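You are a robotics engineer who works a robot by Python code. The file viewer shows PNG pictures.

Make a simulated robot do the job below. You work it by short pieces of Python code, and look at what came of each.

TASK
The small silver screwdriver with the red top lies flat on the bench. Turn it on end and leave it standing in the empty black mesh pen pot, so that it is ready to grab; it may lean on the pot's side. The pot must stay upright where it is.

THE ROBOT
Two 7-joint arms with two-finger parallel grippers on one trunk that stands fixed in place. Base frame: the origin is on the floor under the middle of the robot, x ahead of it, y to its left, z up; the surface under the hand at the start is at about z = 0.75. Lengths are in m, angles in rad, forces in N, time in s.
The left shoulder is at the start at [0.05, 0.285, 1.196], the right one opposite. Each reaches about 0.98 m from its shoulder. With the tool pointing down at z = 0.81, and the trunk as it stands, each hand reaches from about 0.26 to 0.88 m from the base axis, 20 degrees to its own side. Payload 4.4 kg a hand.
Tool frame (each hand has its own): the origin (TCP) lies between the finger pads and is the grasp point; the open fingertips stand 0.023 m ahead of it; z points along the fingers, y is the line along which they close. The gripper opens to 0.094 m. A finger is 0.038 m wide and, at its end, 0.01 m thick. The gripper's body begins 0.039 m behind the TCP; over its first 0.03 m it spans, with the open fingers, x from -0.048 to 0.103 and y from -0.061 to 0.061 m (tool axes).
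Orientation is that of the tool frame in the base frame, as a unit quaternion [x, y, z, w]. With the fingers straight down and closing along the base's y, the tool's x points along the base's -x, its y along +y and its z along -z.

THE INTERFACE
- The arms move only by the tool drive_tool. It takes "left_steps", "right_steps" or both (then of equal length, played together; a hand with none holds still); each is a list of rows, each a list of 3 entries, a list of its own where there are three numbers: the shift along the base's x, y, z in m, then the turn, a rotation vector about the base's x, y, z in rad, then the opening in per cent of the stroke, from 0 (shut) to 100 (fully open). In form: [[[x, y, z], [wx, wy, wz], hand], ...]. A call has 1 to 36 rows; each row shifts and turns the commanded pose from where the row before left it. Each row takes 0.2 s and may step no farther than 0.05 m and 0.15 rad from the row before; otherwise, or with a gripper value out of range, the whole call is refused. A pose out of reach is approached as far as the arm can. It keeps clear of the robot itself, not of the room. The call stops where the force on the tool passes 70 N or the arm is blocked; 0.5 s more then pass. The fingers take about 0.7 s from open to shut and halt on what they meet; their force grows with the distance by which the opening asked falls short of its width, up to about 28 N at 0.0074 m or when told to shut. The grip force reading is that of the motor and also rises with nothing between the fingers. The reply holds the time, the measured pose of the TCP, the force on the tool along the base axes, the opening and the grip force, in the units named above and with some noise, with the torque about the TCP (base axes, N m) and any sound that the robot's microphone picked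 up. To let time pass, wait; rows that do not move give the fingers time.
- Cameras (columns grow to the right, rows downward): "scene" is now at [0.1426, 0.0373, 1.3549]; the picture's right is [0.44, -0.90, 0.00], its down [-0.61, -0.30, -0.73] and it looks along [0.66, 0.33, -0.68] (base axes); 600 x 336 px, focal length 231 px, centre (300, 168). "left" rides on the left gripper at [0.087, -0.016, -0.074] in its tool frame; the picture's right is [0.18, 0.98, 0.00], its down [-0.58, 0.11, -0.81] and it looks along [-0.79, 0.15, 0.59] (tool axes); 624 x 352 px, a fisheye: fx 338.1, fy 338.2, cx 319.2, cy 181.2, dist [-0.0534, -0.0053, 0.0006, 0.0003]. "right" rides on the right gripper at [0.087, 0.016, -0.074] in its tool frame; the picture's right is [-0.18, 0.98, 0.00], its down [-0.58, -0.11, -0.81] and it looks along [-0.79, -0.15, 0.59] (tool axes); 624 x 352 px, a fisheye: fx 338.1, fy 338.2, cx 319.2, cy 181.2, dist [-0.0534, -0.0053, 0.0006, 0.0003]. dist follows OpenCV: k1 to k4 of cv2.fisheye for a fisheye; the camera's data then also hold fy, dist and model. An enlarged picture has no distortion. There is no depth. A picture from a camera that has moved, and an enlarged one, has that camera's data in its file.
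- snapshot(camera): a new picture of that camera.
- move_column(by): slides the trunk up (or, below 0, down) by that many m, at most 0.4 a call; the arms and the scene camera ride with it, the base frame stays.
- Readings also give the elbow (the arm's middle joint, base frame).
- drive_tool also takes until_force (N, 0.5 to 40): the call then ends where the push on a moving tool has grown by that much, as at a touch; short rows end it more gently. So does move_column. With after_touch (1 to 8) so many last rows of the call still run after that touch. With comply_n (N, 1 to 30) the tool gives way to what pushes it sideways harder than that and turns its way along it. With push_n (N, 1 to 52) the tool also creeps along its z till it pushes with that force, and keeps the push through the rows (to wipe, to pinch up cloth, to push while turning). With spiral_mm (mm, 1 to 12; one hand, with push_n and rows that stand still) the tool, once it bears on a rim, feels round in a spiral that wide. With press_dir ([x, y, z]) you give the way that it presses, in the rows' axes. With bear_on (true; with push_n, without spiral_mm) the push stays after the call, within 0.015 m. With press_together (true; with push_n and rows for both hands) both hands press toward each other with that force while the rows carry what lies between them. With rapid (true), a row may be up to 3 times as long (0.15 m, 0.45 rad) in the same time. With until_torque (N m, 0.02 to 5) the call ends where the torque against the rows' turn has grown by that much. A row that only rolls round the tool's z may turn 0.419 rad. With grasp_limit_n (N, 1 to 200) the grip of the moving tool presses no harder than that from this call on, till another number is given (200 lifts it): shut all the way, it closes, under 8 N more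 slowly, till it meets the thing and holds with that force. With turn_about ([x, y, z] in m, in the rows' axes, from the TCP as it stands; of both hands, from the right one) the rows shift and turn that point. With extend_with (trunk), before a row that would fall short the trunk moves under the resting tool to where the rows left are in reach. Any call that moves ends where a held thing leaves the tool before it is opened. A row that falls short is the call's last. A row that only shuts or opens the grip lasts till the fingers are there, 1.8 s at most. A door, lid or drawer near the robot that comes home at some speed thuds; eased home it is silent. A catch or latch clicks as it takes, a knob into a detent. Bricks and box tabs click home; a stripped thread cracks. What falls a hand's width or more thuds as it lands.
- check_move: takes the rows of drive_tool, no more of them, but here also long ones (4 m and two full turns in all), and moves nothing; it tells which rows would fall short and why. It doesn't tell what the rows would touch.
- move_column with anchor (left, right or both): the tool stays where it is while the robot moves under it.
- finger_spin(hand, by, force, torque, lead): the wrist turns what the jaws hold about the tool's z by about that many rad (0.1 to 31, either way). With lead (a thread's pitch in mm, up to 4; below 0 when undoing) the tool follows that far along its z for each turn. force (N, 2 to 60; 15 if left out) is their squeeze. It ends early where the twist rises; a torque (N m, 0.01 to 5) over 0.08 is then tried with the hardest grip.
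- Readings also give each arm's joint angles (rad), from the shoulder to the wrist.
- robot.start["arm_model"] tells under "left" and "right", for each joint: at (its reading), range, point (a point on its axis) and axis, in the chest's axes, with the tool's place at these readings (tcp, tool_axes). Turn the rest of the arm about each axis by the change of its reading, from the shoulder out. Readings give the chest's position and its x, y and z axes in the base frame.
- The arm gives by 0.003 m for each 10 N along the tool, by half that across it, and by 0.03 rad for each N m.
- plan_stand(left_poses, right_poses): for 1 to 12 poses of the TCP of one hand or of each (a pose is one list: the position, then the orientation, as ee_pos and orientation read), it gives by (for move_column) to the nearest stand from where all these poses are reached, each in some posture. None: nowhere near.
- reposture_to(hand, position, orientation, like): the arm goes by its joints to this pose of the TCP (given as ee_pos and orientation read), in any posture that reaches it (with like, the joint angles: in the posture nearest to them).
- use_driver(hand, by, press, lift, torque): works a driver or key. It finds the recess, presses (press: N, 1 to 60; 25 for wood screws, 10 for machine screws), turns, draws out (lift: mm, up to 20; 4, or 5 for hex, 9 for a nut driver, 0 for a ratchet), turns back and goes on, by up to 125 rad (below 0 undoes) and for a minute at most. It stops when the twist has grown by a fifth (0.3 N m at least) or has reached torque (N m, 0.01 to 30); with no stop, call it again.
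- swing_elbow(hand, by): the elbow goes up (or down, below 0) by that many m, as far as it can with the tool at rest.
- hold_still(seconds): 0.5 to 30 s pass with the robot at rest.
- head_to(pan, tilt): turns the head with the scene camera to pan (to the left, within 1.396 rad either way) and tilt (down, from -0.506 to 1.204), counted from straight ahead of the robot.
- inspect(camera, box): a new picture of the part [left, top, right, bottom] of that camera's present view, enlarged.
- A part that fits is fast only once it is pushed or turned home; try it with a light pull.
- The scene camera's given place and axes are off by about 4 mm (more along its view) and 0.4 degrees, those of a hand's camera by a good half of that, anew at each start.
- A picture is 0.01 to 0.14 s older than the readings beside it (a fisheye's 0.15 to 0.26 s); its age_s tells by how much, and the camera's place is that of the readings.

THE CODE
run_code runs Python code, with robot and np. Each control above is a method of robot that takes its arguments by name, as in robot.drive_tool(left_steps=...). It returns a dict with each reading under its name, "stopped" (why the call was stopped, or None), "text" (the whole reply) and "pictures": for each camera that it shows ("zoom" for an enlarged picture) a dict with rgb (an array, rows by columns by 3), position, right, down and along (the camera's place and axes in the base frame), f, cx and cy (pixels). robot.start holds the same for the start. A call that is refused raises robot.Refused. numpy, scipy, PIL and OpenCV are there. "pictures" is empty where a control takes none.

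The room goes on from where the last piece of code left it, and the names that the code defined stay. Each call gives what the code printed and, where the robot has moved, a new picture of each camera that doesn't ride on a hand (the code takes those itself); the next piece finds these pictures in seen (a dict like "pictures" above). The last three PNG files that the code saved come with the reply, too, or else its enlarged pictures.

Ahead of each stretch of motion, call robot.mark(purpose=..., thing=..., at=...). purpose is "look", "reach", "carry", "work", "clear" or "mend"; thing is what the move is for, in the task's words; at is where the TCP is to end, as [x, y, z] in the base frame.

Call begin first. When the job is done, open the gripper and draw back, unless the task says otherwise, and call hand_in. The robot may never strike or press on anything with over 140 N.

Request:
begin()

```text
The code runs in /workdir/runs/start0.
clock: 0.0
left_ee_pos: [0.5852, 0.3967, 1.0358]
left_orientation: [-0.001, 1.0, 0.0, 0.0]
left_force: [0.5, -0.4, 0.3]
left_torque: [-0.01, -0.02, 0.01]
left_grip_width: 0.094
left_finger_force: 0.1
left_joint angles: [0.948, 0.901, -0.712, 1.778, 1.253, -1.965, 0.649]
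left_elbow: [0.2805, 0.6045, 1.0504]
right_ee_pos: [0.5908, -0.1432, 1.0548]
right_orientation: [0.0, 1.0, 0.0, 0.0]
right_force: [-0.7, 0.3, -0.2]
right_torque: [0.01, 0.04, -0.03]
right_grip_width: 0.0939
right_finger_force: 0.0
right_joint angles: [1.372, 0.553, -1.26, 1.738, -1.707, 1.799, -1.998]
right_elbow: [0.4102, -0.4889, 1.1261]
trunk travel left (down, up): [-0.275, 0.288]
chest position: [0.0002, 0.0007, 1.1952]
chest axes: [[1.0, 0.0, 0.0], [0.0, 1.0, 0.0], [0.0, 0.0, 1.0]]
head pan, tilt: [0.461, 0.749]
at 0 s; pictures: scene
```

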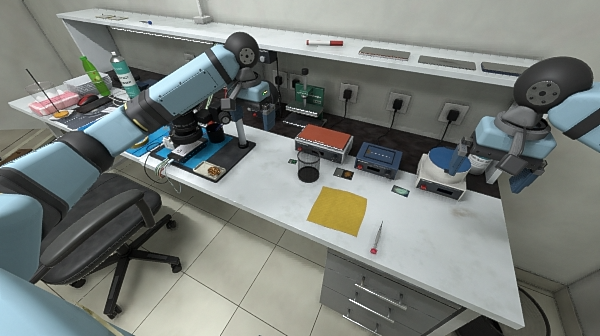

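```python
from PIL import Image
import cv2
print(robot.start.keys())
s = robot.snapshot(camera="scene")
p = s["pictures"]["scene"]
print({k:v for k,v in p.items() if k!='rgb'})
Image.fromarray(p['rgb']).resize((1800,1008),Image.LANCZOS).save('scene.png')
z1 = robot.inspect(camera="scene", box=[340,205,420,265])
z2 = robot.inspect(camera="scene", box=[270,135,350,195])
for n,z in (('z1',z1),('z2',z2)):
    q=z['pictures']['zoom']
    print({k:v for k,v in q.items() if k!='rgb'}, q['rgb'].shape)
    Image.fromarray(q['rgb']).save(n+'.png')
print(robot.start['arm_model'])
```

```text
dict_keys(['stopped', 'text', 'clock', 'left_ee_pos', 'left_orientation', 'left_force', 'left_torque', 'left_grip_width', 'left_finger_force', 'left_joint angles', 'left_elbow', 'right_ee_pos', 'right_orientation', 'right_force', 'right_torque', 'right_grip_width', 'right_finger_force', 'right_joint angles', 'right_elbow', 'trunk travel left (down, up)', 'chest position', 'chest axes', 'head pan, tilt', 'pictures', 'arm_model'])
{'position': array([0.1426, 0.0373, 1.3549]), 'right': array([ 0.4441, -0.896 ,  0.    ]), 'down': array([-0.6094, -0.3021, -0.733 ]), 'along': array([ 0.6568,  0.3256, -0.6802]), 'f': 230.8, 'cx': 300.0, 'cy': 168.0, 'age_s': 0.027}
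{'position': array([0.1426, 0.0373, 1.3549]), 'right': array([ 0.4441, -0.896 ,  0.    ]), 'down': array([-0.6094, -0.3021, -0.733 ]), 'along': array([ 0.6568,  0.3256, -0.6802]), 'f': 1292.2, 'cx': -148.0, 'cy': -207.2, 'age_s': 0.027} (336, 600, 3)
{'position': array([0.1426, 0.0373, 1.3549]), 'right': array([ 0.4441, -0.896 ,  0.    ]), 'down': array([-0.6094, -0.3021, -0.733 ]), 'along': array([ 0.6568,  0.3256, -0.6802]), 'f': 1292.2, 'cx': 244.0, 'cy': 184.8, 'age_s': 0.027} (336, 600, 3)
{'left': {'at': [0.94736, 0.90129, -0.71122, 1.77919, 1.25245, -1.96524, 0.64961], 'range': [[-1.15192, 2.96706], [-0.40143, 2.56563], [-2.56563, 2.56563], [0.03491, 2.51327], [-2.86234, 2.86234], [-2.00713, 2.00713], [-3.00197, 3.00197]], 'point': [[0.05, 0.2094, 0.0], [0.05, 0.285, 0.0], [0.1135, 0.3838, -0.0456], [0.2788, 0.6062, -0.1458], [0.3863, 0.5484, -0.1024], [0.5862, 0.3965, 0.0021], [0.5862, 0.3965, -0.0529]], 'axis': [[0.0, -1.0, 0.0], [0.5838, 0.0, 0.8119], [-0.5038, -0.7842, 0.3623], [0.1012, -0.4701, -0.8768], [-0.7351, 0.5585, -0.3843], [-0.605, -0.7963, 0.0], [0.0, 0.0001, 1.0]], 'slides': [False, False, False, False, False, False, False], 'tcp': [0.5862, 0.3965, -0.1599], 'tool_axes': [[-1.0, 0.0001, 0.0], [0.0001, 1.0, -0.0001], [0.0, -0.0001, -1.0]]}, 'right': {'at': [1.372, 0.55344, -1.25995, 1.73905, -1.70658, 1.79909, -1.99805], 'range': [[-1.15192, 2.96706], [-0.40143, 2.56563], [-2.56563, 2.56563], [0.03491, 2.51327], [-2.86234, 2.86234], [-2.00713, 2.00713], [-3.00197, 3.00197]], 'point': [[0.05, -0.2094, 0.0], [0.05, -0.285, 0.0], [0.1551, -0.3512, -0.0212], [0.4113, -0.4896, -0.0665], [0.4812, -0.3837, -0.0402], [0.591, -0.1426, 0.0213], [0.591, -0.1426, -0.0337]], 'axis': [[0.0, -1.0, 0.0], [-0.1975, 0.0, -0.9803], [0.834, -0.5256, -0.168], [0.0305, -0.2602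, 0.9651], [0.4035, 0.8866, 0.2263], [-0.9102, 0.4142, 0.0001], [-0.0001, 0.0001, -1.0]], 'slides': [False, False, False, False, False, False, False], 'tcp': [0.591, -0.1426, -0.1407], 'tool_axes': [[-1.0, -0.0001, 0.0001], [-0.0001, 1.0, 0.0001], [-0.0001, 0.0001, -1.0]]}}
at 0 s; pictures: scene.png, z1.png, z2.png
```

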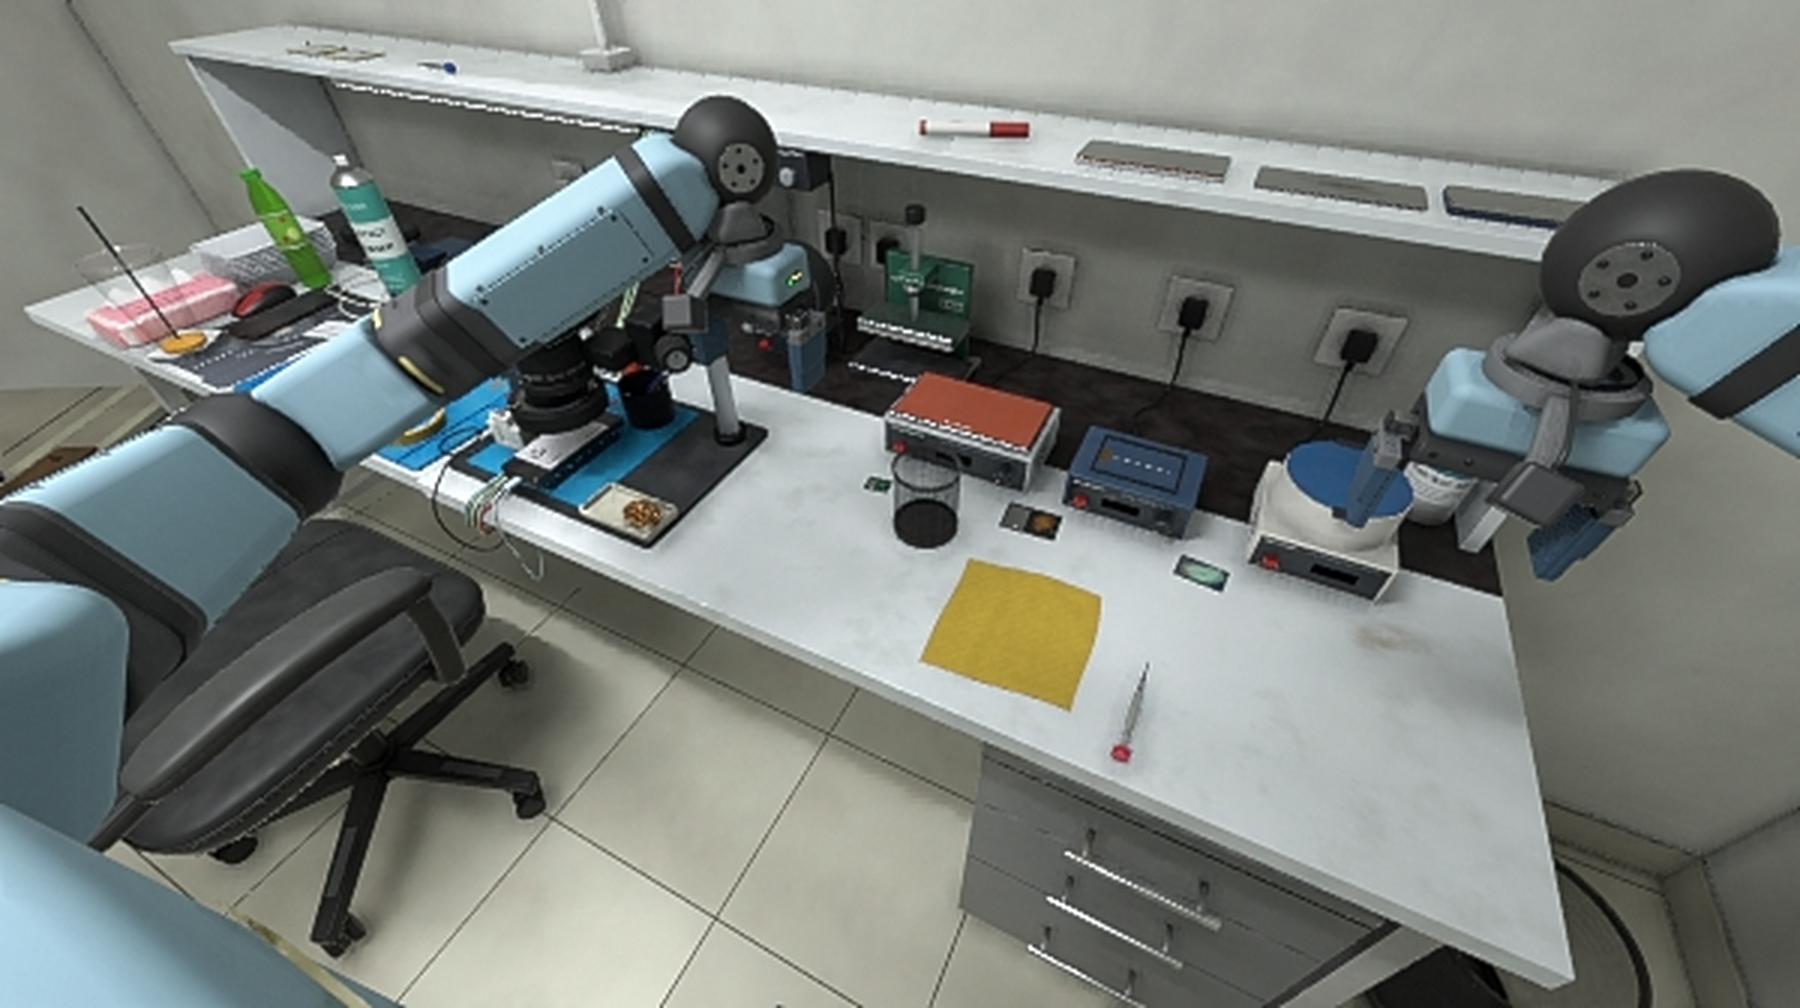

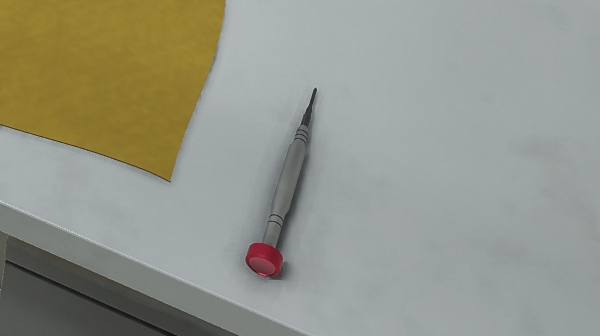

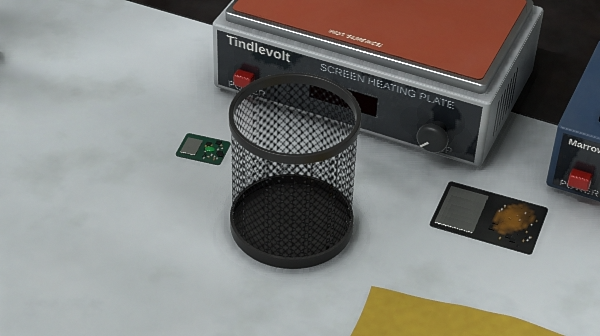

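```python
def ray(q,u,v):
    if 'dist' in q and q.get('model','')!='' and q.get('dist') is not None:
        K=np.array([[q['f'],0,q['cx']],[0,q.get('fy',q['f']),q['cy']],[0,0,1.]])
        xy=cv2.fisheye.undistortPoints(np.array([[[u,v]]],float),K,np.array(q['dist'],float)).ravel()
    else:
        xy=[(u-q['cx'])/q['f'],(v-q['cy'])/q['f']]
    d=np.array(q['right'])*xy[0]+np.array(q['down'])*xy[1]+np.array(q['along'])
    return np.array(q['position']),d/np.linalg.norm(d)
def onz(q,u,v,z):
    o,d=ray(q,u,v); return o+d*(z-o[2])/d[2]
def proj(q,P):
    d=np.array(P)-q['position']
    x,y,z=d@q['right'],d@q['down'],d@q['along']
    if q.get('dist') is not None:
        K=np.array([[q['f'],0,q['cx']],[0,q.get('fy',q['f']),q['cy']],[0,0,1.]])
        return cv2.fisheye.distortPoints(np.array([[[x/z,y/z]]]),K,np.array(q['dist'],float)).ravel()
    return np.array([q['cx']+q['f']*x/z,q['cy']+q['f']*y/z])
Z1=z1['pictures']['zoom'];Z2=z2['pictures']['zoom']
print('tip',onz(Z1,315,88,0.752),'cap',onz(Z1,264,260,0.758))
print('pot bottom',onz(Z2,292,222,0.755))
for h in (0.83,0.84,0.85,0.86): print(h,onz(Z2,296,118,h))
L=robot.snapshot(camera='left')['pictures']['left'];R=robot.snapshot(camera='right')['pictures']['right']
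print({k:v for k,v in R.items() if k!='rgb'})
print({k:v for k,v in L.items() if k!='rgb'})
Image.fromarray(L['rgb']).resize((1248,704),Image.LANCZOS).save('L.png')
Image.fromarray(R['rgb']).resize((1248,704),Image.LANCZOS).save('R.png')
```

```text
tip [ 0.62391357 -0.00854355  0.752     ] cap [ 0.50764394 -0.00646416  0.758     ]
pot bottom [0.70353726 0.27991148 0.755     ]
0.83 [0.71969215 0.2866802  0.83      ]
0.84 [0.70869783 0.2819292  0.84      ]
0.85 [0.6977035  0.27717819 0.85      ]
0.86 [0.68670918 0.27242719 0.86      ]
{'position': array([ 0.5047, -0.1268,  1.1291]), 'right': array([ 0.1834,  0.983 , -0.001 ]), 'down': array([ 0.5816, -0.1077,  0.8063]), 'along': array([ 0.7926, -0.1485, -0.5915]), 'f': 338.1, 'cx': 319.2, 'cy': 181.2, 'fy': 338.2, 'dist': array([-0.0534, -0.0053,  0.0006,  0.0003]), 'model': 'fisheye', 'age_s': 0.208}
{'position': array([0.4983, 0.3798, 1.1107]), 'right': array([-1.858e-01,  9.826e-01, -3.000e-04]), 'down': array([0.5809, 0.1101, 0.8065]), 'along': array([ 0.7925,  0.1496, -0.5913]), 'f': 338.1, 'cx': 319.2, 'cy': 181.2, 'fy': 338.2, 'dist': array([-0.0534, -0.0053,  0.0006,  0.0003]), 'model': 'fisheye', 'age_s': 0.24}
at 0 s; pictures: L.png, R.png
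```

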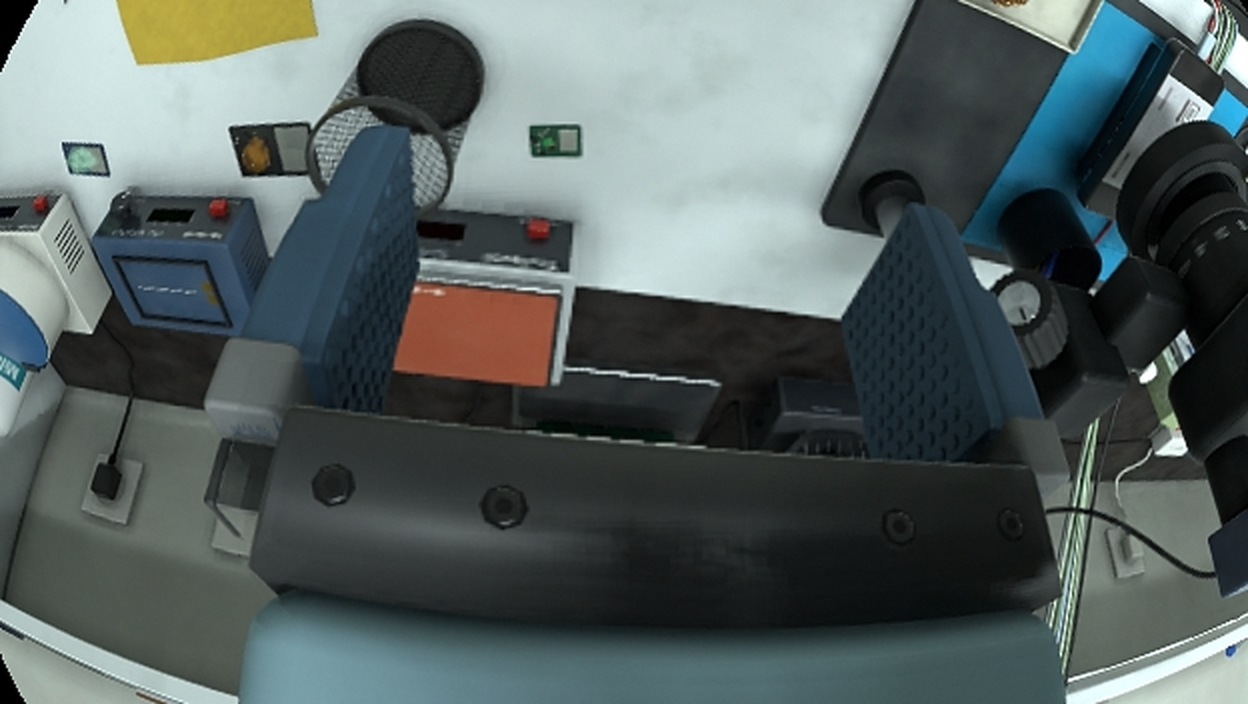

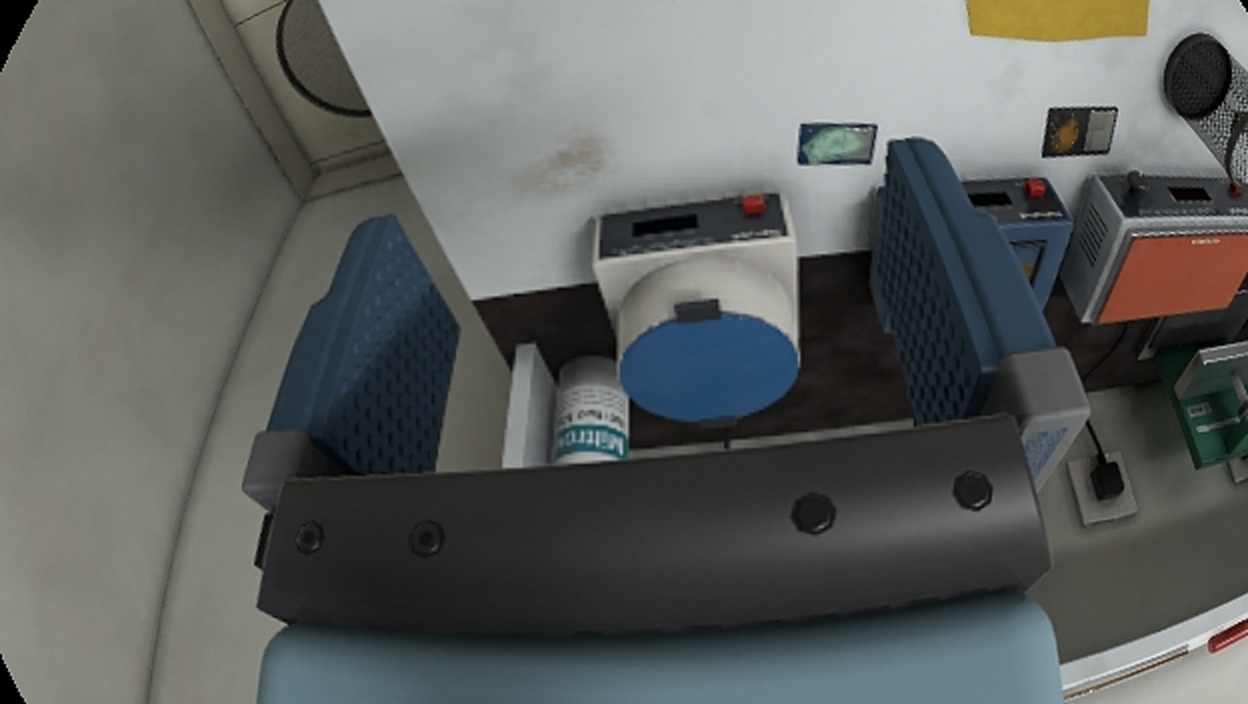

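```python
def insp(cam,box,name=None,scale=2):
    q=robot.inspect(camera=cam,box=box)['pictures']['zoom']
    if name:
        im=Image.fromarray(q['rgb']); im.resize((im.width*scale,im.height*scale),Image.LANCZOS).save(name+'.png')
    return q
LZ=insp('left',[130,0,310,110],'LZ')
print({k:v for k,v in LZ.items() if k!='rgb'},LZ['rgb'].shape)
Image.fromarray(Z2['rgb']).resize((1200,672),Image.LANCZOS).save('Z2.png')
Image.fromarray(Z1['rgb']).resize((1200,672),Image.LANCZOS).save('Z1.png')
```

```text
{'position': array([0.4983, 0.3798, 1.1107]), 'right': array([-1.858e-01,  9.826e-01, -3.000e-04]), 'down': array([0.5809, 0.1101, 0.8065]), 'along': array([ 0.7925,  0.1496, -0.5913]), 'f': 864.3, 'cx': 647.7, 'cy': 714.8, 'age_s': 0.24} (624, 624, 3)
at 0 s; pictures: LZ.png, Z2.png, Z1.png
```

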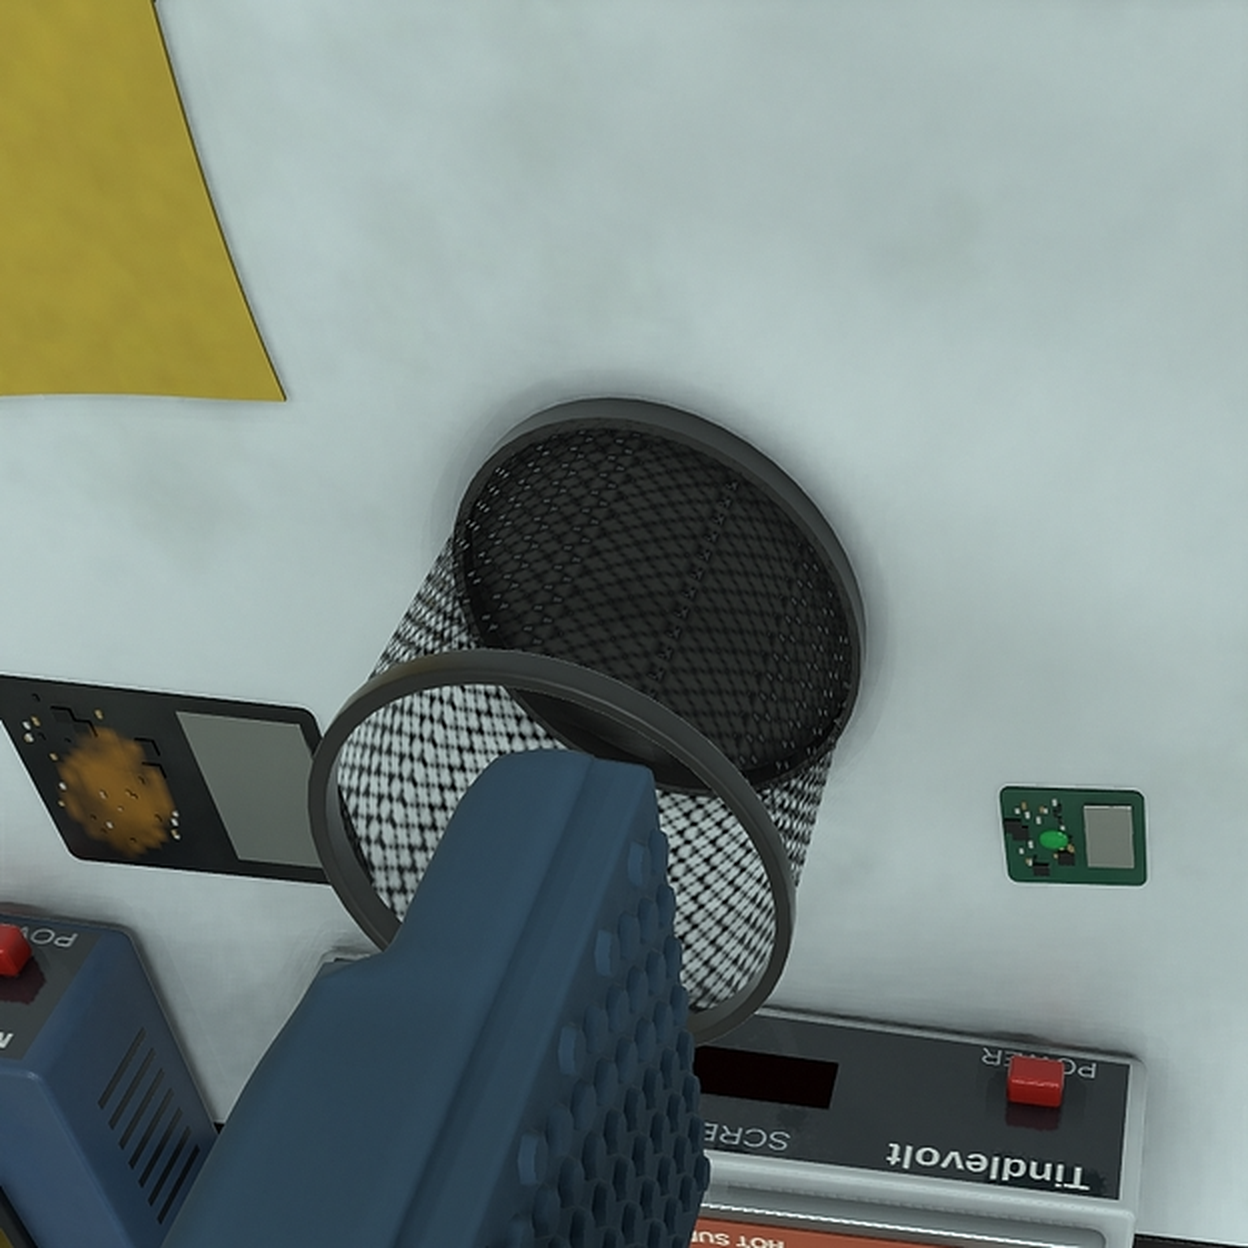

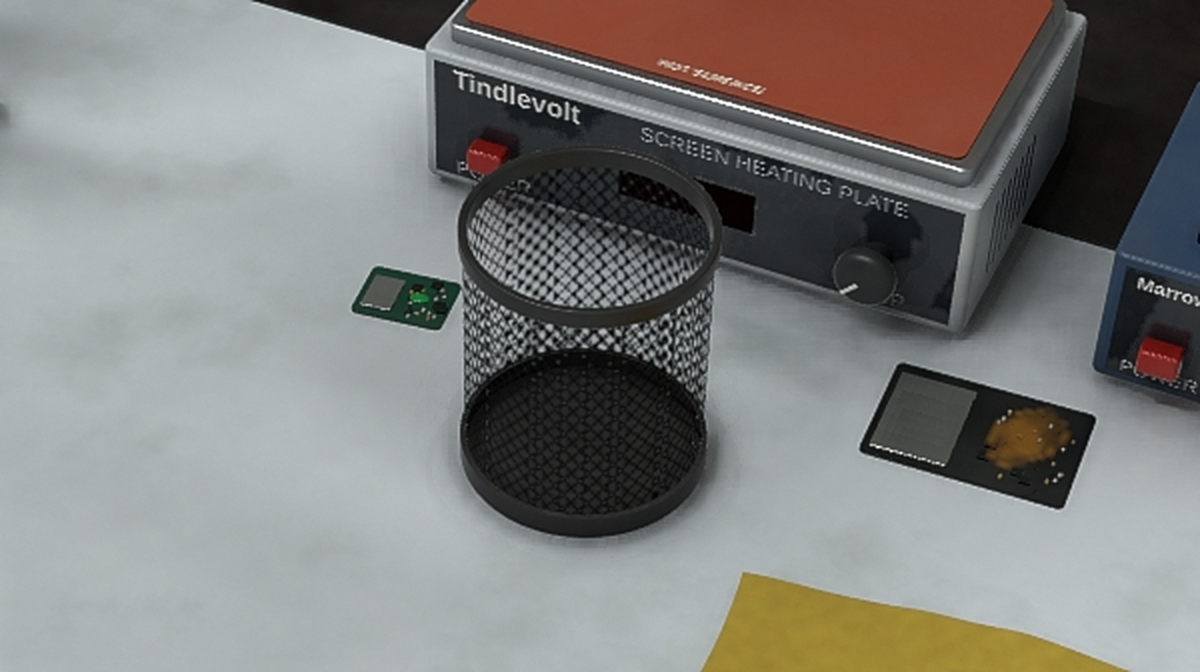

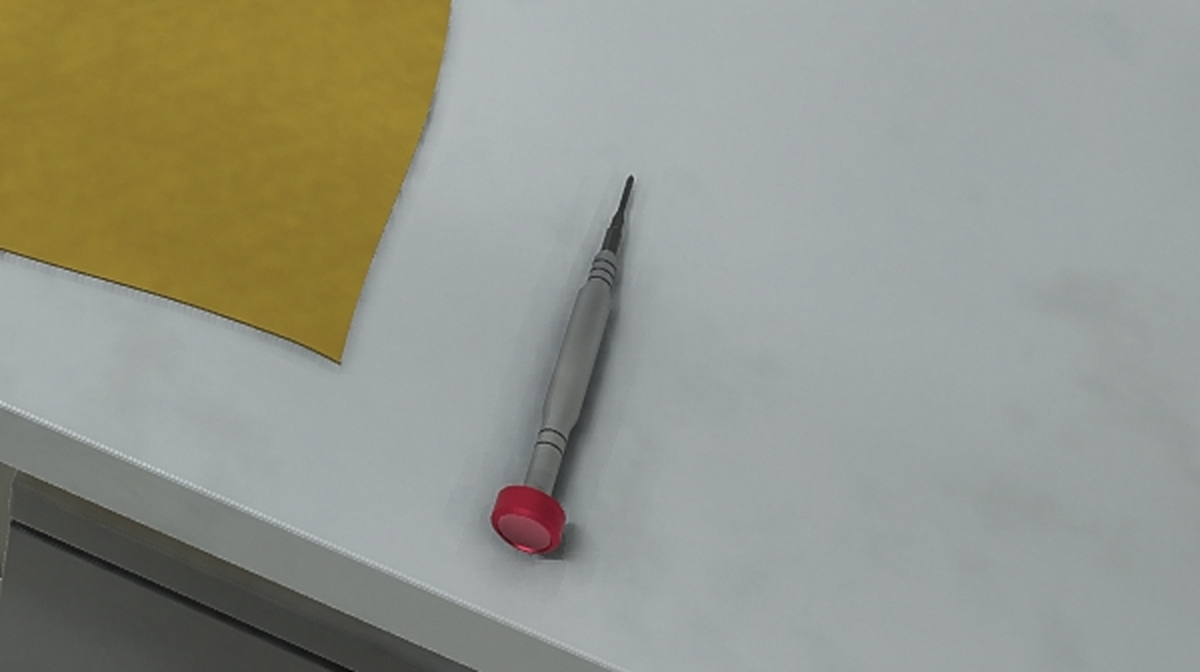

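```python
from scipy.optimize import least_squares
def tri(obs):
    A=np.zeros((3,3));b=np.zeros(3);rs=[]
    for q,u,v in obs:
        o,d=ray(q,u,v);M=np.eye(3)-np.outer(d,d);A+=M;b+=M@o;rs.append((o,M))
    P=np.linalg.solve(A,b);return P,[round(float(np.linalg.norm(M@(P-o))),4) for o,M in rs]
print('cloth',tri([(LZ,286/2,401/2),(Z2,743/2,572/2)]))
print('led',tri([(LZ,1053/2,839/2),(Z2,420/2,297/2)]))
print('shield c',tri([(LZ,1133/2,806/2),(Z2,359/2,304/2)]))
print('shield2',tri([(LZ,176/2,712/2),(Z2,945/2,465/2)]))
print('shield2b',tri([(LZ,237/2,859/2),(Z2,977/2,391/2)]))
# rim outer
rimL=np.array([(308,800),(330,725),(400,668),(490,649),(600,673),(700,735),(770,820),(796,910),(775,990),(720,1035),(335,895),(380,947)])/2
rimS=np.array([(457,228),(475,185),(530,156),(590,147),(660,160),(705,192),(722,235),(700,280),(650,308),(590,316),(520,303),(475,270)])/2
def circ_res(par,q,pts):
    cx,cy,z,r=par
    return [np.hypot(*(onz(q,u,v,z)[:2]-[cx,cy]))-r for u,v in pts]
f=least_squares(lambda p:np.r_[circ_res(p,LZ,rimL),circ_res(p,Z2,rimS)],[0.7,0.28,0.85,0.04]);print(f.x,np.round(f.fun,4))
botL=np.array([(480,470),(540,415),(610,398),(700,415),(790,480),(850,570),(865,640)])/2
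botS=np.array([(465,470),(490,508),(540,532),(590,537),(650,524),(695,490)])/2
f=least_squares(lambda p:np.r_[circ_res(p,LZ,botL),circ_res(p,Z2,botS)],[0.7,0.28,0.75,0.04]);print(f.x,np.round(f.fun,4))
for n,(u,v,z) in dict(tip=(631,177,.751),collar=(606,252,.753),b0=(598,285,.754),b1=(560,420,.756),neck=(541,485,.758),capend=(526,532,.759),capL=(491,515,.759),capR=(566,525,.759),bL=(560,350,.755),bR=(598,360,.755)).items():
    print(n,np.round(onz(Z1,u/2,v/2,z),4))
```

```text
cloth (array([0.68598959, 0.21363142, 0.74418338]), [0.0023, 0.0023])
led (array([0.76011723, 0.36948946, 0.74201463]), [0.0017, 0.0017])
shield c (array([0.74804154, 0.38785729, 0.74094838]), [0.0017, 0.0017])
shield2 (array([0.76017612, 0.1714372 , 0.74558224]), [0.0025, 0.0025])
shield2b (array([0.79921441, 0.17345984, 0.74582228]), [0.0025, 0.0025])
[0.71372334 0.28370885 0.83984411 0.04179983] [ 0.0007 -0.0012 -0.0017 -0.0009 -0.0005 -0.0006 -0.0005  0.      0.0016
  0.0028  0.0035  0.0037  0.0008  0.0003 -0.0018 -0.0022 -0.0021 -0.0024
 -0.0018 -0.0009  0.0001  0.0007  0.0015  0.0008]
[0.71510887 0.28347973 0.7404861  0.04017512] [ 0.0013 -0.0009 -0.0016 -0.0018 -0.0024 -0.0013  0.0003  0.0024  0.0027
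  0.0016  0.0003 -0.0004 -0.0002]
tip [ 0.6245 -0.0089  0.751 ]
collar [ 0.5959 -0.0077  0.753 ]
b0 [ 0.5841 -0.0079  0.754 ]
b1 [ 0.5392 -0.0076  0.756 ]
neck [ 0.5182 -0.0072  0.758 ]
capend [ 0.5037 -0.0067  0.759 ]
capL [0.5043 0.002  0.759 ]
capR [ 0.5099 -0.015   0.759 ]
bL [ 0.5597 -0.0032  0.755 ]
bR [ 0.5612 -0.0126  0.755 ]
at 0 s; pictures: none, as the robot has not moved
```

```python
GR=insp('scene',[440,100,580,210],'GR')
GL=insp('scene',[205,60,305,140],'GL')
RZ=insp('right',[380,0,624,140],'RZ')
print({k:v for k,v in RZ.items() if k!='rgb'},RZ['rgb'].shape)
print({k:v for k,v in GR.items() if k!='rgb'},GR['rgb'].shape)
print('marker',tri([(p,1010/3,129/3),(R,1228/2,637/2)]))
for z in (0.742,0.75):
    print('edge',onz(Z1,0,402/2,z),onz(Z1,625/2,670/2,z))
```

```text
{'position': array([ 0.5047, -0.1268,  1.1291]), 'right': array([ 0.1834,  0.983 , -0.001 ]), 'down': array([ 0.5816, -0.1077,  0.8063]), 'along': array([ 0.7926, -0.1485, -0.5915]), 'f': 308.9, 'cx': -38.5, 'cy': 662.2, 'age_s': 0.208} (624, 624, 3)
{'position': array([0.1426, 0.0373, 1.3549]), 'right': array([ 0.4441, -0.896 ,  0.    ]), 'down': array([-0.6094, -0.3021, -0.733 ]), 'along': array([ 0.6568,  0.3256, -0.6802]), 'f': 704.8, 'cx': -316.4, 'cy': 207.7, 'age_s': 0.027} (336, 600, 3)
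marker (array([1.04702423, 0.33284732, 1.11473385]), [0.0022, 0.0022])
edge [0.48890069 0.12303941 0.742     ] [ 0.48968064 -0.03744839  0.742     ]
edge [0.48438053 0.12192028 0.75      ] [ 0.4851503  -0.03647272  0.75      ]
at 0 s; pictures: GR.png, GL.png, RZ.png
```

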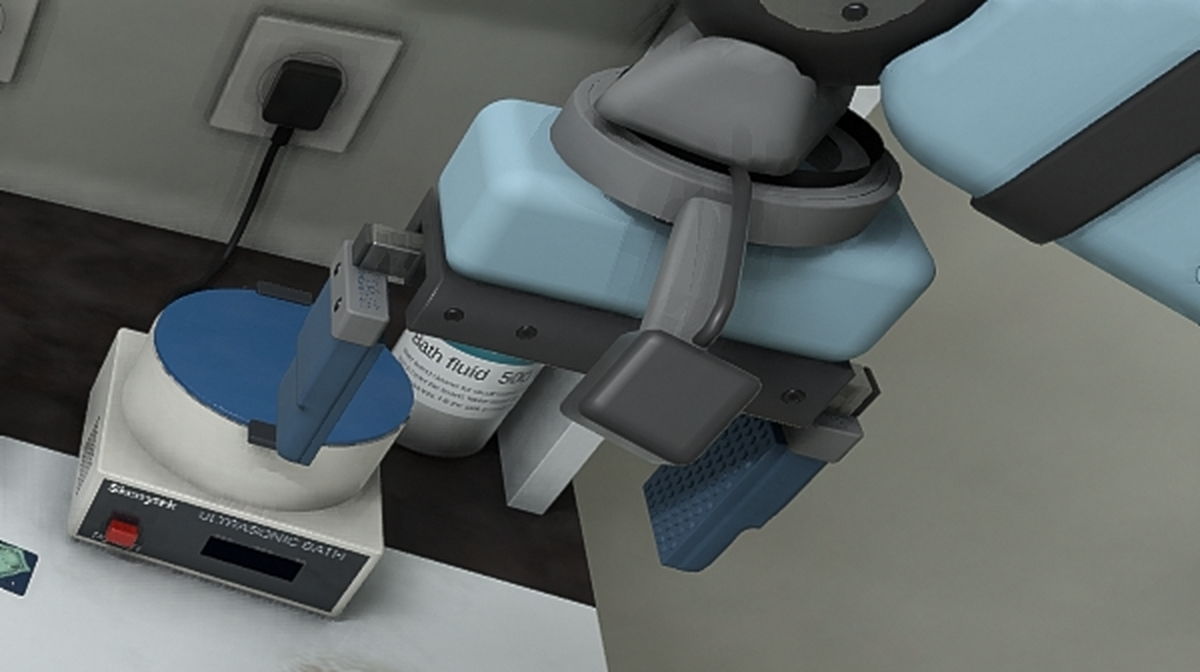

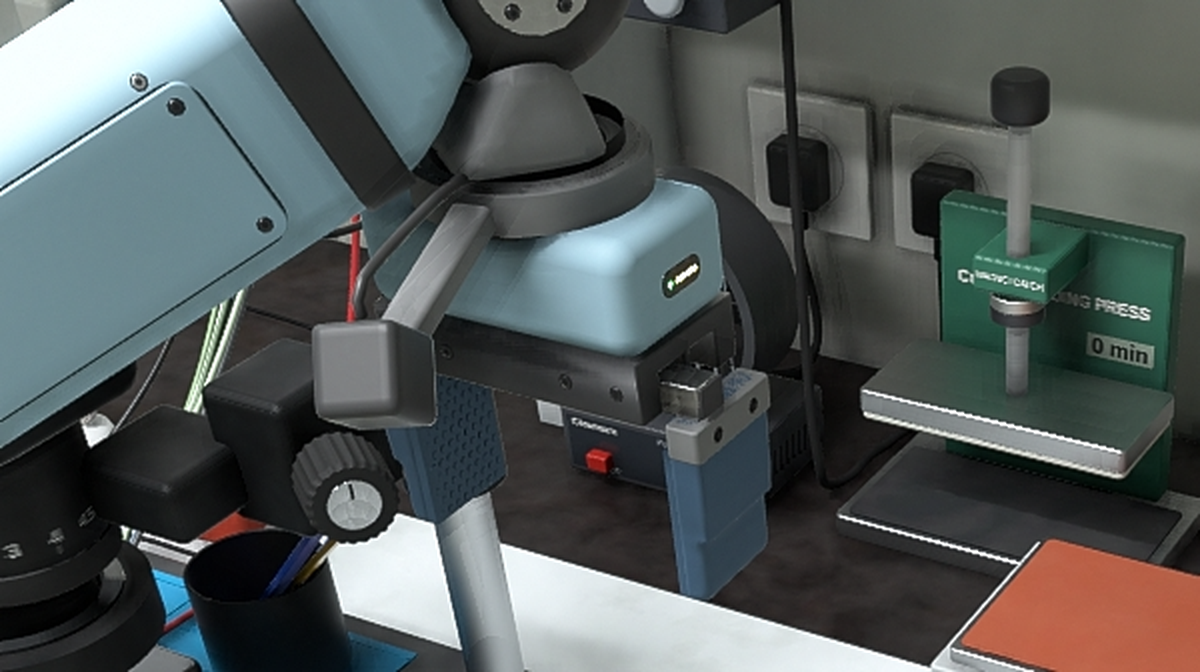

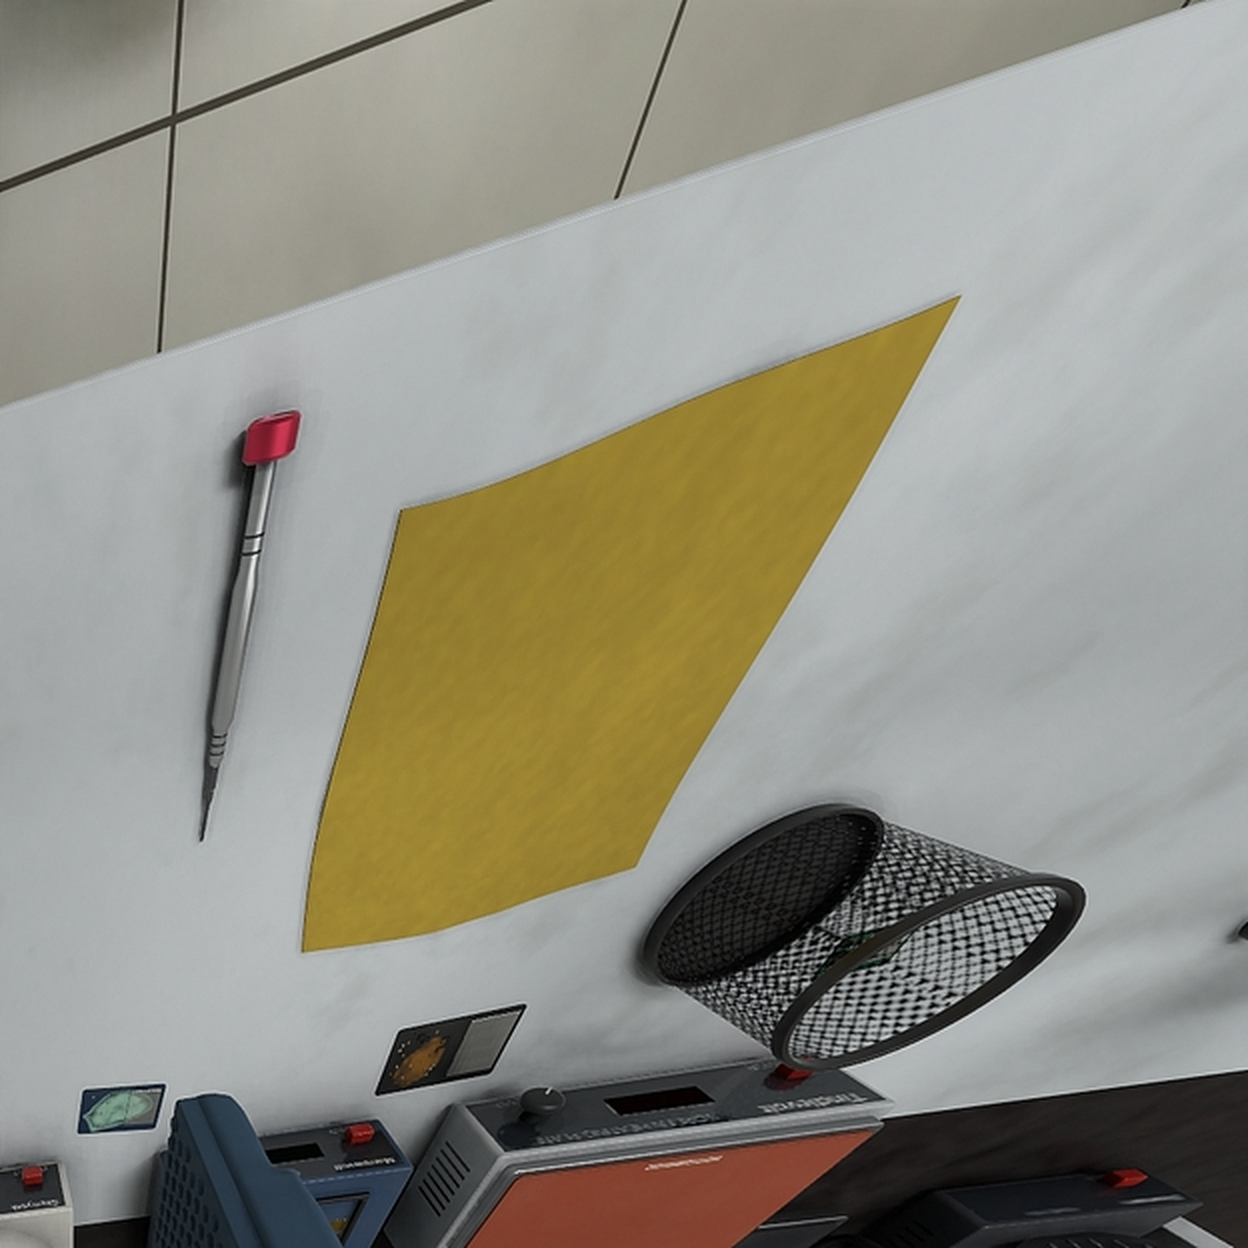

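```python
print('cloth L-R',tri([(LZ,286/2,401/2),(RZ,636/2,868/2)]))
print('cloth all',tri([(LZ,286/2,401/2),(RZ,636/2,868/2),(Z2,743/2,572/2)]))
print('cloth near',tri([(RZ,401/2,510/2),(Z1,341/2,364/2)]))
print('tip',tri([(RZ,201/2,841/2),(Z1,631/2,177/2)]))
print('ring',tri([(RZ,253/2,543/2),(Z1,552/2,437/2)]))
print('cap',tri([(RZ,272/2,437/2),(Z1,529/2,518/2)]))
rimR=np.array([(772,1045),(790,1000),(850,950),(940,900),(1030,875),(1075,882),(1085,905),(1060,950),(980,1010),(890,1052),(820,1068)])/2
f=least_squares(lambda p:np.r_[circ_res(p,LZ,rimL),circ_res(p,RZ,rimR)],[0.7,0.28,0.85,0.04]);print(f.x,np.round(f.fun,4))
f=least_squares(lambda p:np.r_[circ_res(p,LZ,rimL),circ_res(p,RZ,rimR),circ_res(p,Z2,rimS)],[0.7,0.28,0.85,0.04]);print(f.x,np.round(f.fun,4))
RZ2=insp('right',[425,0,465,8],'RZ2')
print({k:v for k,v in RZ2.items() if k!='rgb'},RZ2['rgb'].shape)
LZ2=insp('left',[20,0,180,60],'LZ2')
# finger tip corners in the tool frame
def Rm(q): 
    from scipy.spatial.transform import Rotation as Ro
    return Ro.from_quat(q).as_matrix()
```

```text
cloth L-R (array([0.68743133, 0.21397729, 0.74849599]), [0.0012, 0.0012])
cloth all (array([0.68661649, 0.21421838, 0.74602576]), [0.0012, 0.0032, 0.0038])
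cloth near (array([0.54267607, 0.04848958, 0.73948198]), [0.0025, 0.0025])
tip (array([ 0.63698192, -0.00815858,  0.73840104]), [0.0026, 0.0026])
ring (array([ 0.54062764, -0.00643677,  0.74687776]), [0.0014, 0.0014])
cap (array([ 0.51686151, -0.00582443,  0.74635836]), [0.0021, 0.0021])
[0.71570272 0.2839347  0.84219351 0.043572  ] [-0.0014 -0.0016 -0.0008  0.0007  0.0012  0.0006 -0.0005 -0.0016 -0.0019
 -0.0021 -0.0004 -0.0011 -0.0009  0.0037  0.0031  0.001  -0.0023 -0.0028
 -0.0008  0.0036  0.0044  0.0014 -0.0017]
[0.71372673 0.28403295 0.84160042 0.04258111] [-0.0005 -0.0017 -0.0017 -0.0006 -0.0001 -0.0004 -0.0007 -0.0008  0.0001
  0.0008  0.0016  0.0016  0.001   0.004   0.0025 -0.0003 -0.0037 -0.0033
 -0.0004  0.0052  0.0073  0.0049  0.0018 -0.0002 -0.0018 -0.0048 -0.0053
 -0.0047 -0.004  -0.0022 -0.0002  0.0014  0.002   0.0024  0.0009]
{'position': array([ 0.5047, -0.1268,  1.1291]), 'right': array([ 0.1834,  0.983 , -0.001 ]), 'down': array([ 0.5816, -0.1077,  0.8063]), 'along': array([ 0.7926, -0.1485, -0.5915]), 'f': 2327.8, 'cx': -739.1, 'cy': 1785.5, 'age_s': 0.208} (624, 624, 3)
at 0 s; pictures: RZ2.png, LZ2.png
```

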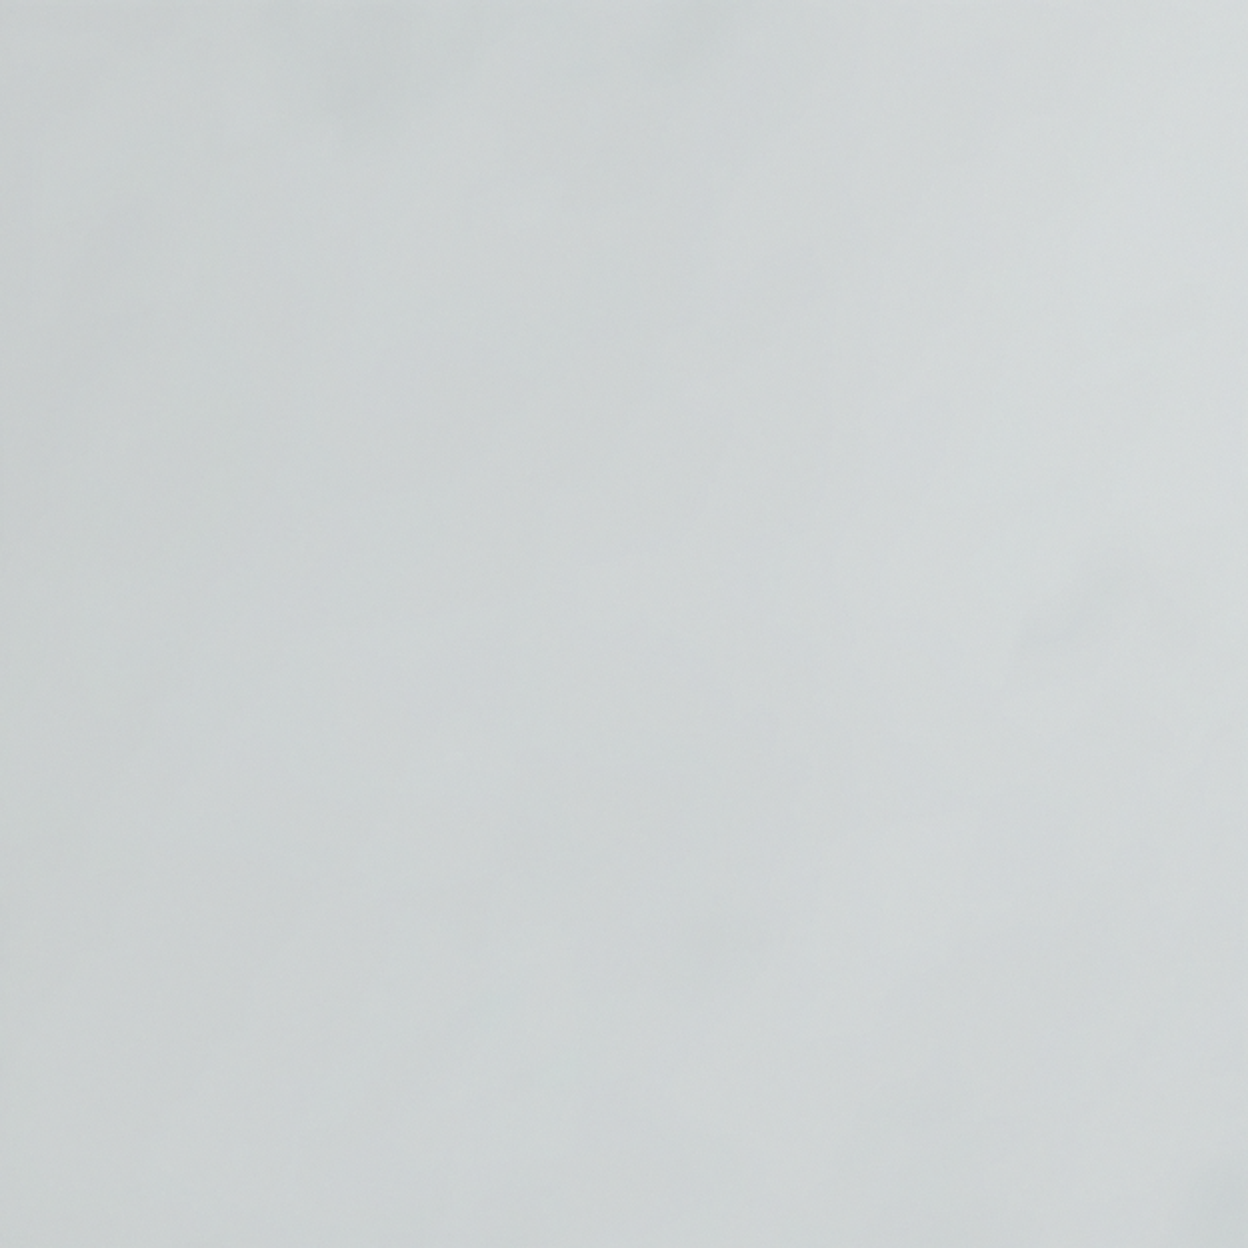

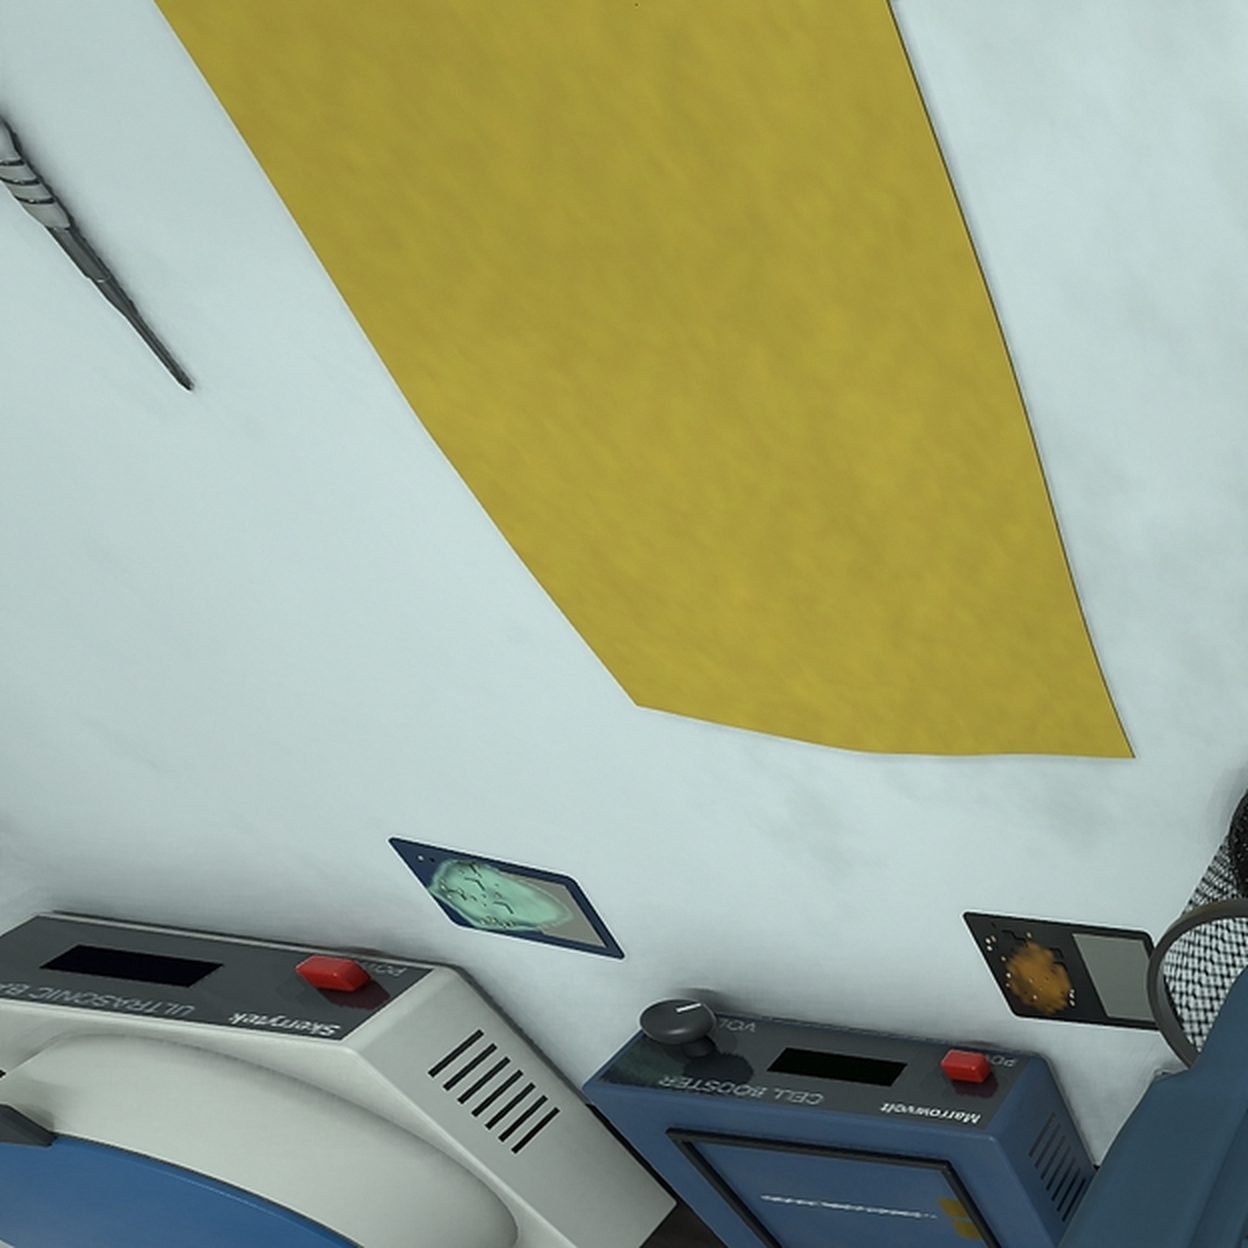

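```python
from scipy.spatial.transform import Rotation as Ro, Slerp
print('tip LR',tri([(RZ,201/2,841/2),(LZ2,191/2,388/2)]))
print('cloth2 LR',tri([(RZ,303/2,951/2),(LZ2,637/2,705/2)]))
print('pcb LR',tri([(RZ,399/2,1027/2),(LZ2,964/2,913/2)]))
for n,(u,v,z) in dict(tip=(201,841,.750),collar=(215,766,.752),b0=(221,722,.753),b1=(246,590,.755),ring=(253,543,.756),capfront=(261,458,.758),capend=(276,415,.758)).items():
    print(n,np.round(onz(RZ,u/2,v/2,z),4))
R0=Ro.from_quat([0,1,0,0])
def ori(pitch_deg,yaw_deg=0):  # pitch>0: fingers lean forward (+x)
    return Ro.from_euler('z',yaw_deg,degrees=True)*Ro.from_euler('y',-pitch_deg,degrees=True)*R0
print(ori(50).as_matrix().round(3))
def longrows(poses,start):
    rows=[];p0,r0=start
    for p1,r1,g in poses:
        rows.append([list(map(float,np.array(p1)-p0)),list(map(float,(r1*r0.inv()).as_rotvec())),g]);p0,r0=np.array(p1),r1
    return rows
st=(np.array(robot.start['left_ee_pos']),Ro.from_quat(robot.start['left_orientation']))
for yaw in (0,20,40):
    poses=[((0.50,-0.006,0.84),ori(52),40),((0.546,-0.006,0.779),ori(52),40),((0.546,0.0,0.86),ori(45),0),((0.72,0.283,0.96),ori(-24,yaw),0),((0.72,0.283,0.84),ori(-24,yaw),0),((0.72,0.283,0.98),ori(-24,yaw),0)]
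    c=robot.check_move(left_steps=longrows(poses,st));print(yaw,c['text'])
```

```text
tip LR (array([ 0.63422557, -0.00950769,  0.74942415]), [0.0008, 0.0008])
cloth2 LR (array([0.69915381, 0.0564581 , 0.74939975]), [0.0003, 0.0003])
pcb LR (array([0.76042461, 0.13119936, 0.74656456]), [0.0005, 0.0005])
tip [ 0.6349 -0.0096  0.75  ]
collar [ 0.6057 -0.0088  0.752 ]
b0 [ 0.5904 -0.0093  0.753 ]
b1 [ 0.5523 -0.0077  0.755 ]
ring [ 0.5406 -0.0081  0.756 ]
capfront [ 0.5214 -0.0104  0.758 ]
capend [ 0.5133 -0.0075  0.758 ]
[[-0.643  0.     0.766]
 [ 0.     1.     0.   ]
 [-0.766  0.    -0.643]]
0 every row is in reach
20 every row is in reach
40 every row is in reach
at 0 s; pictures: scene
```

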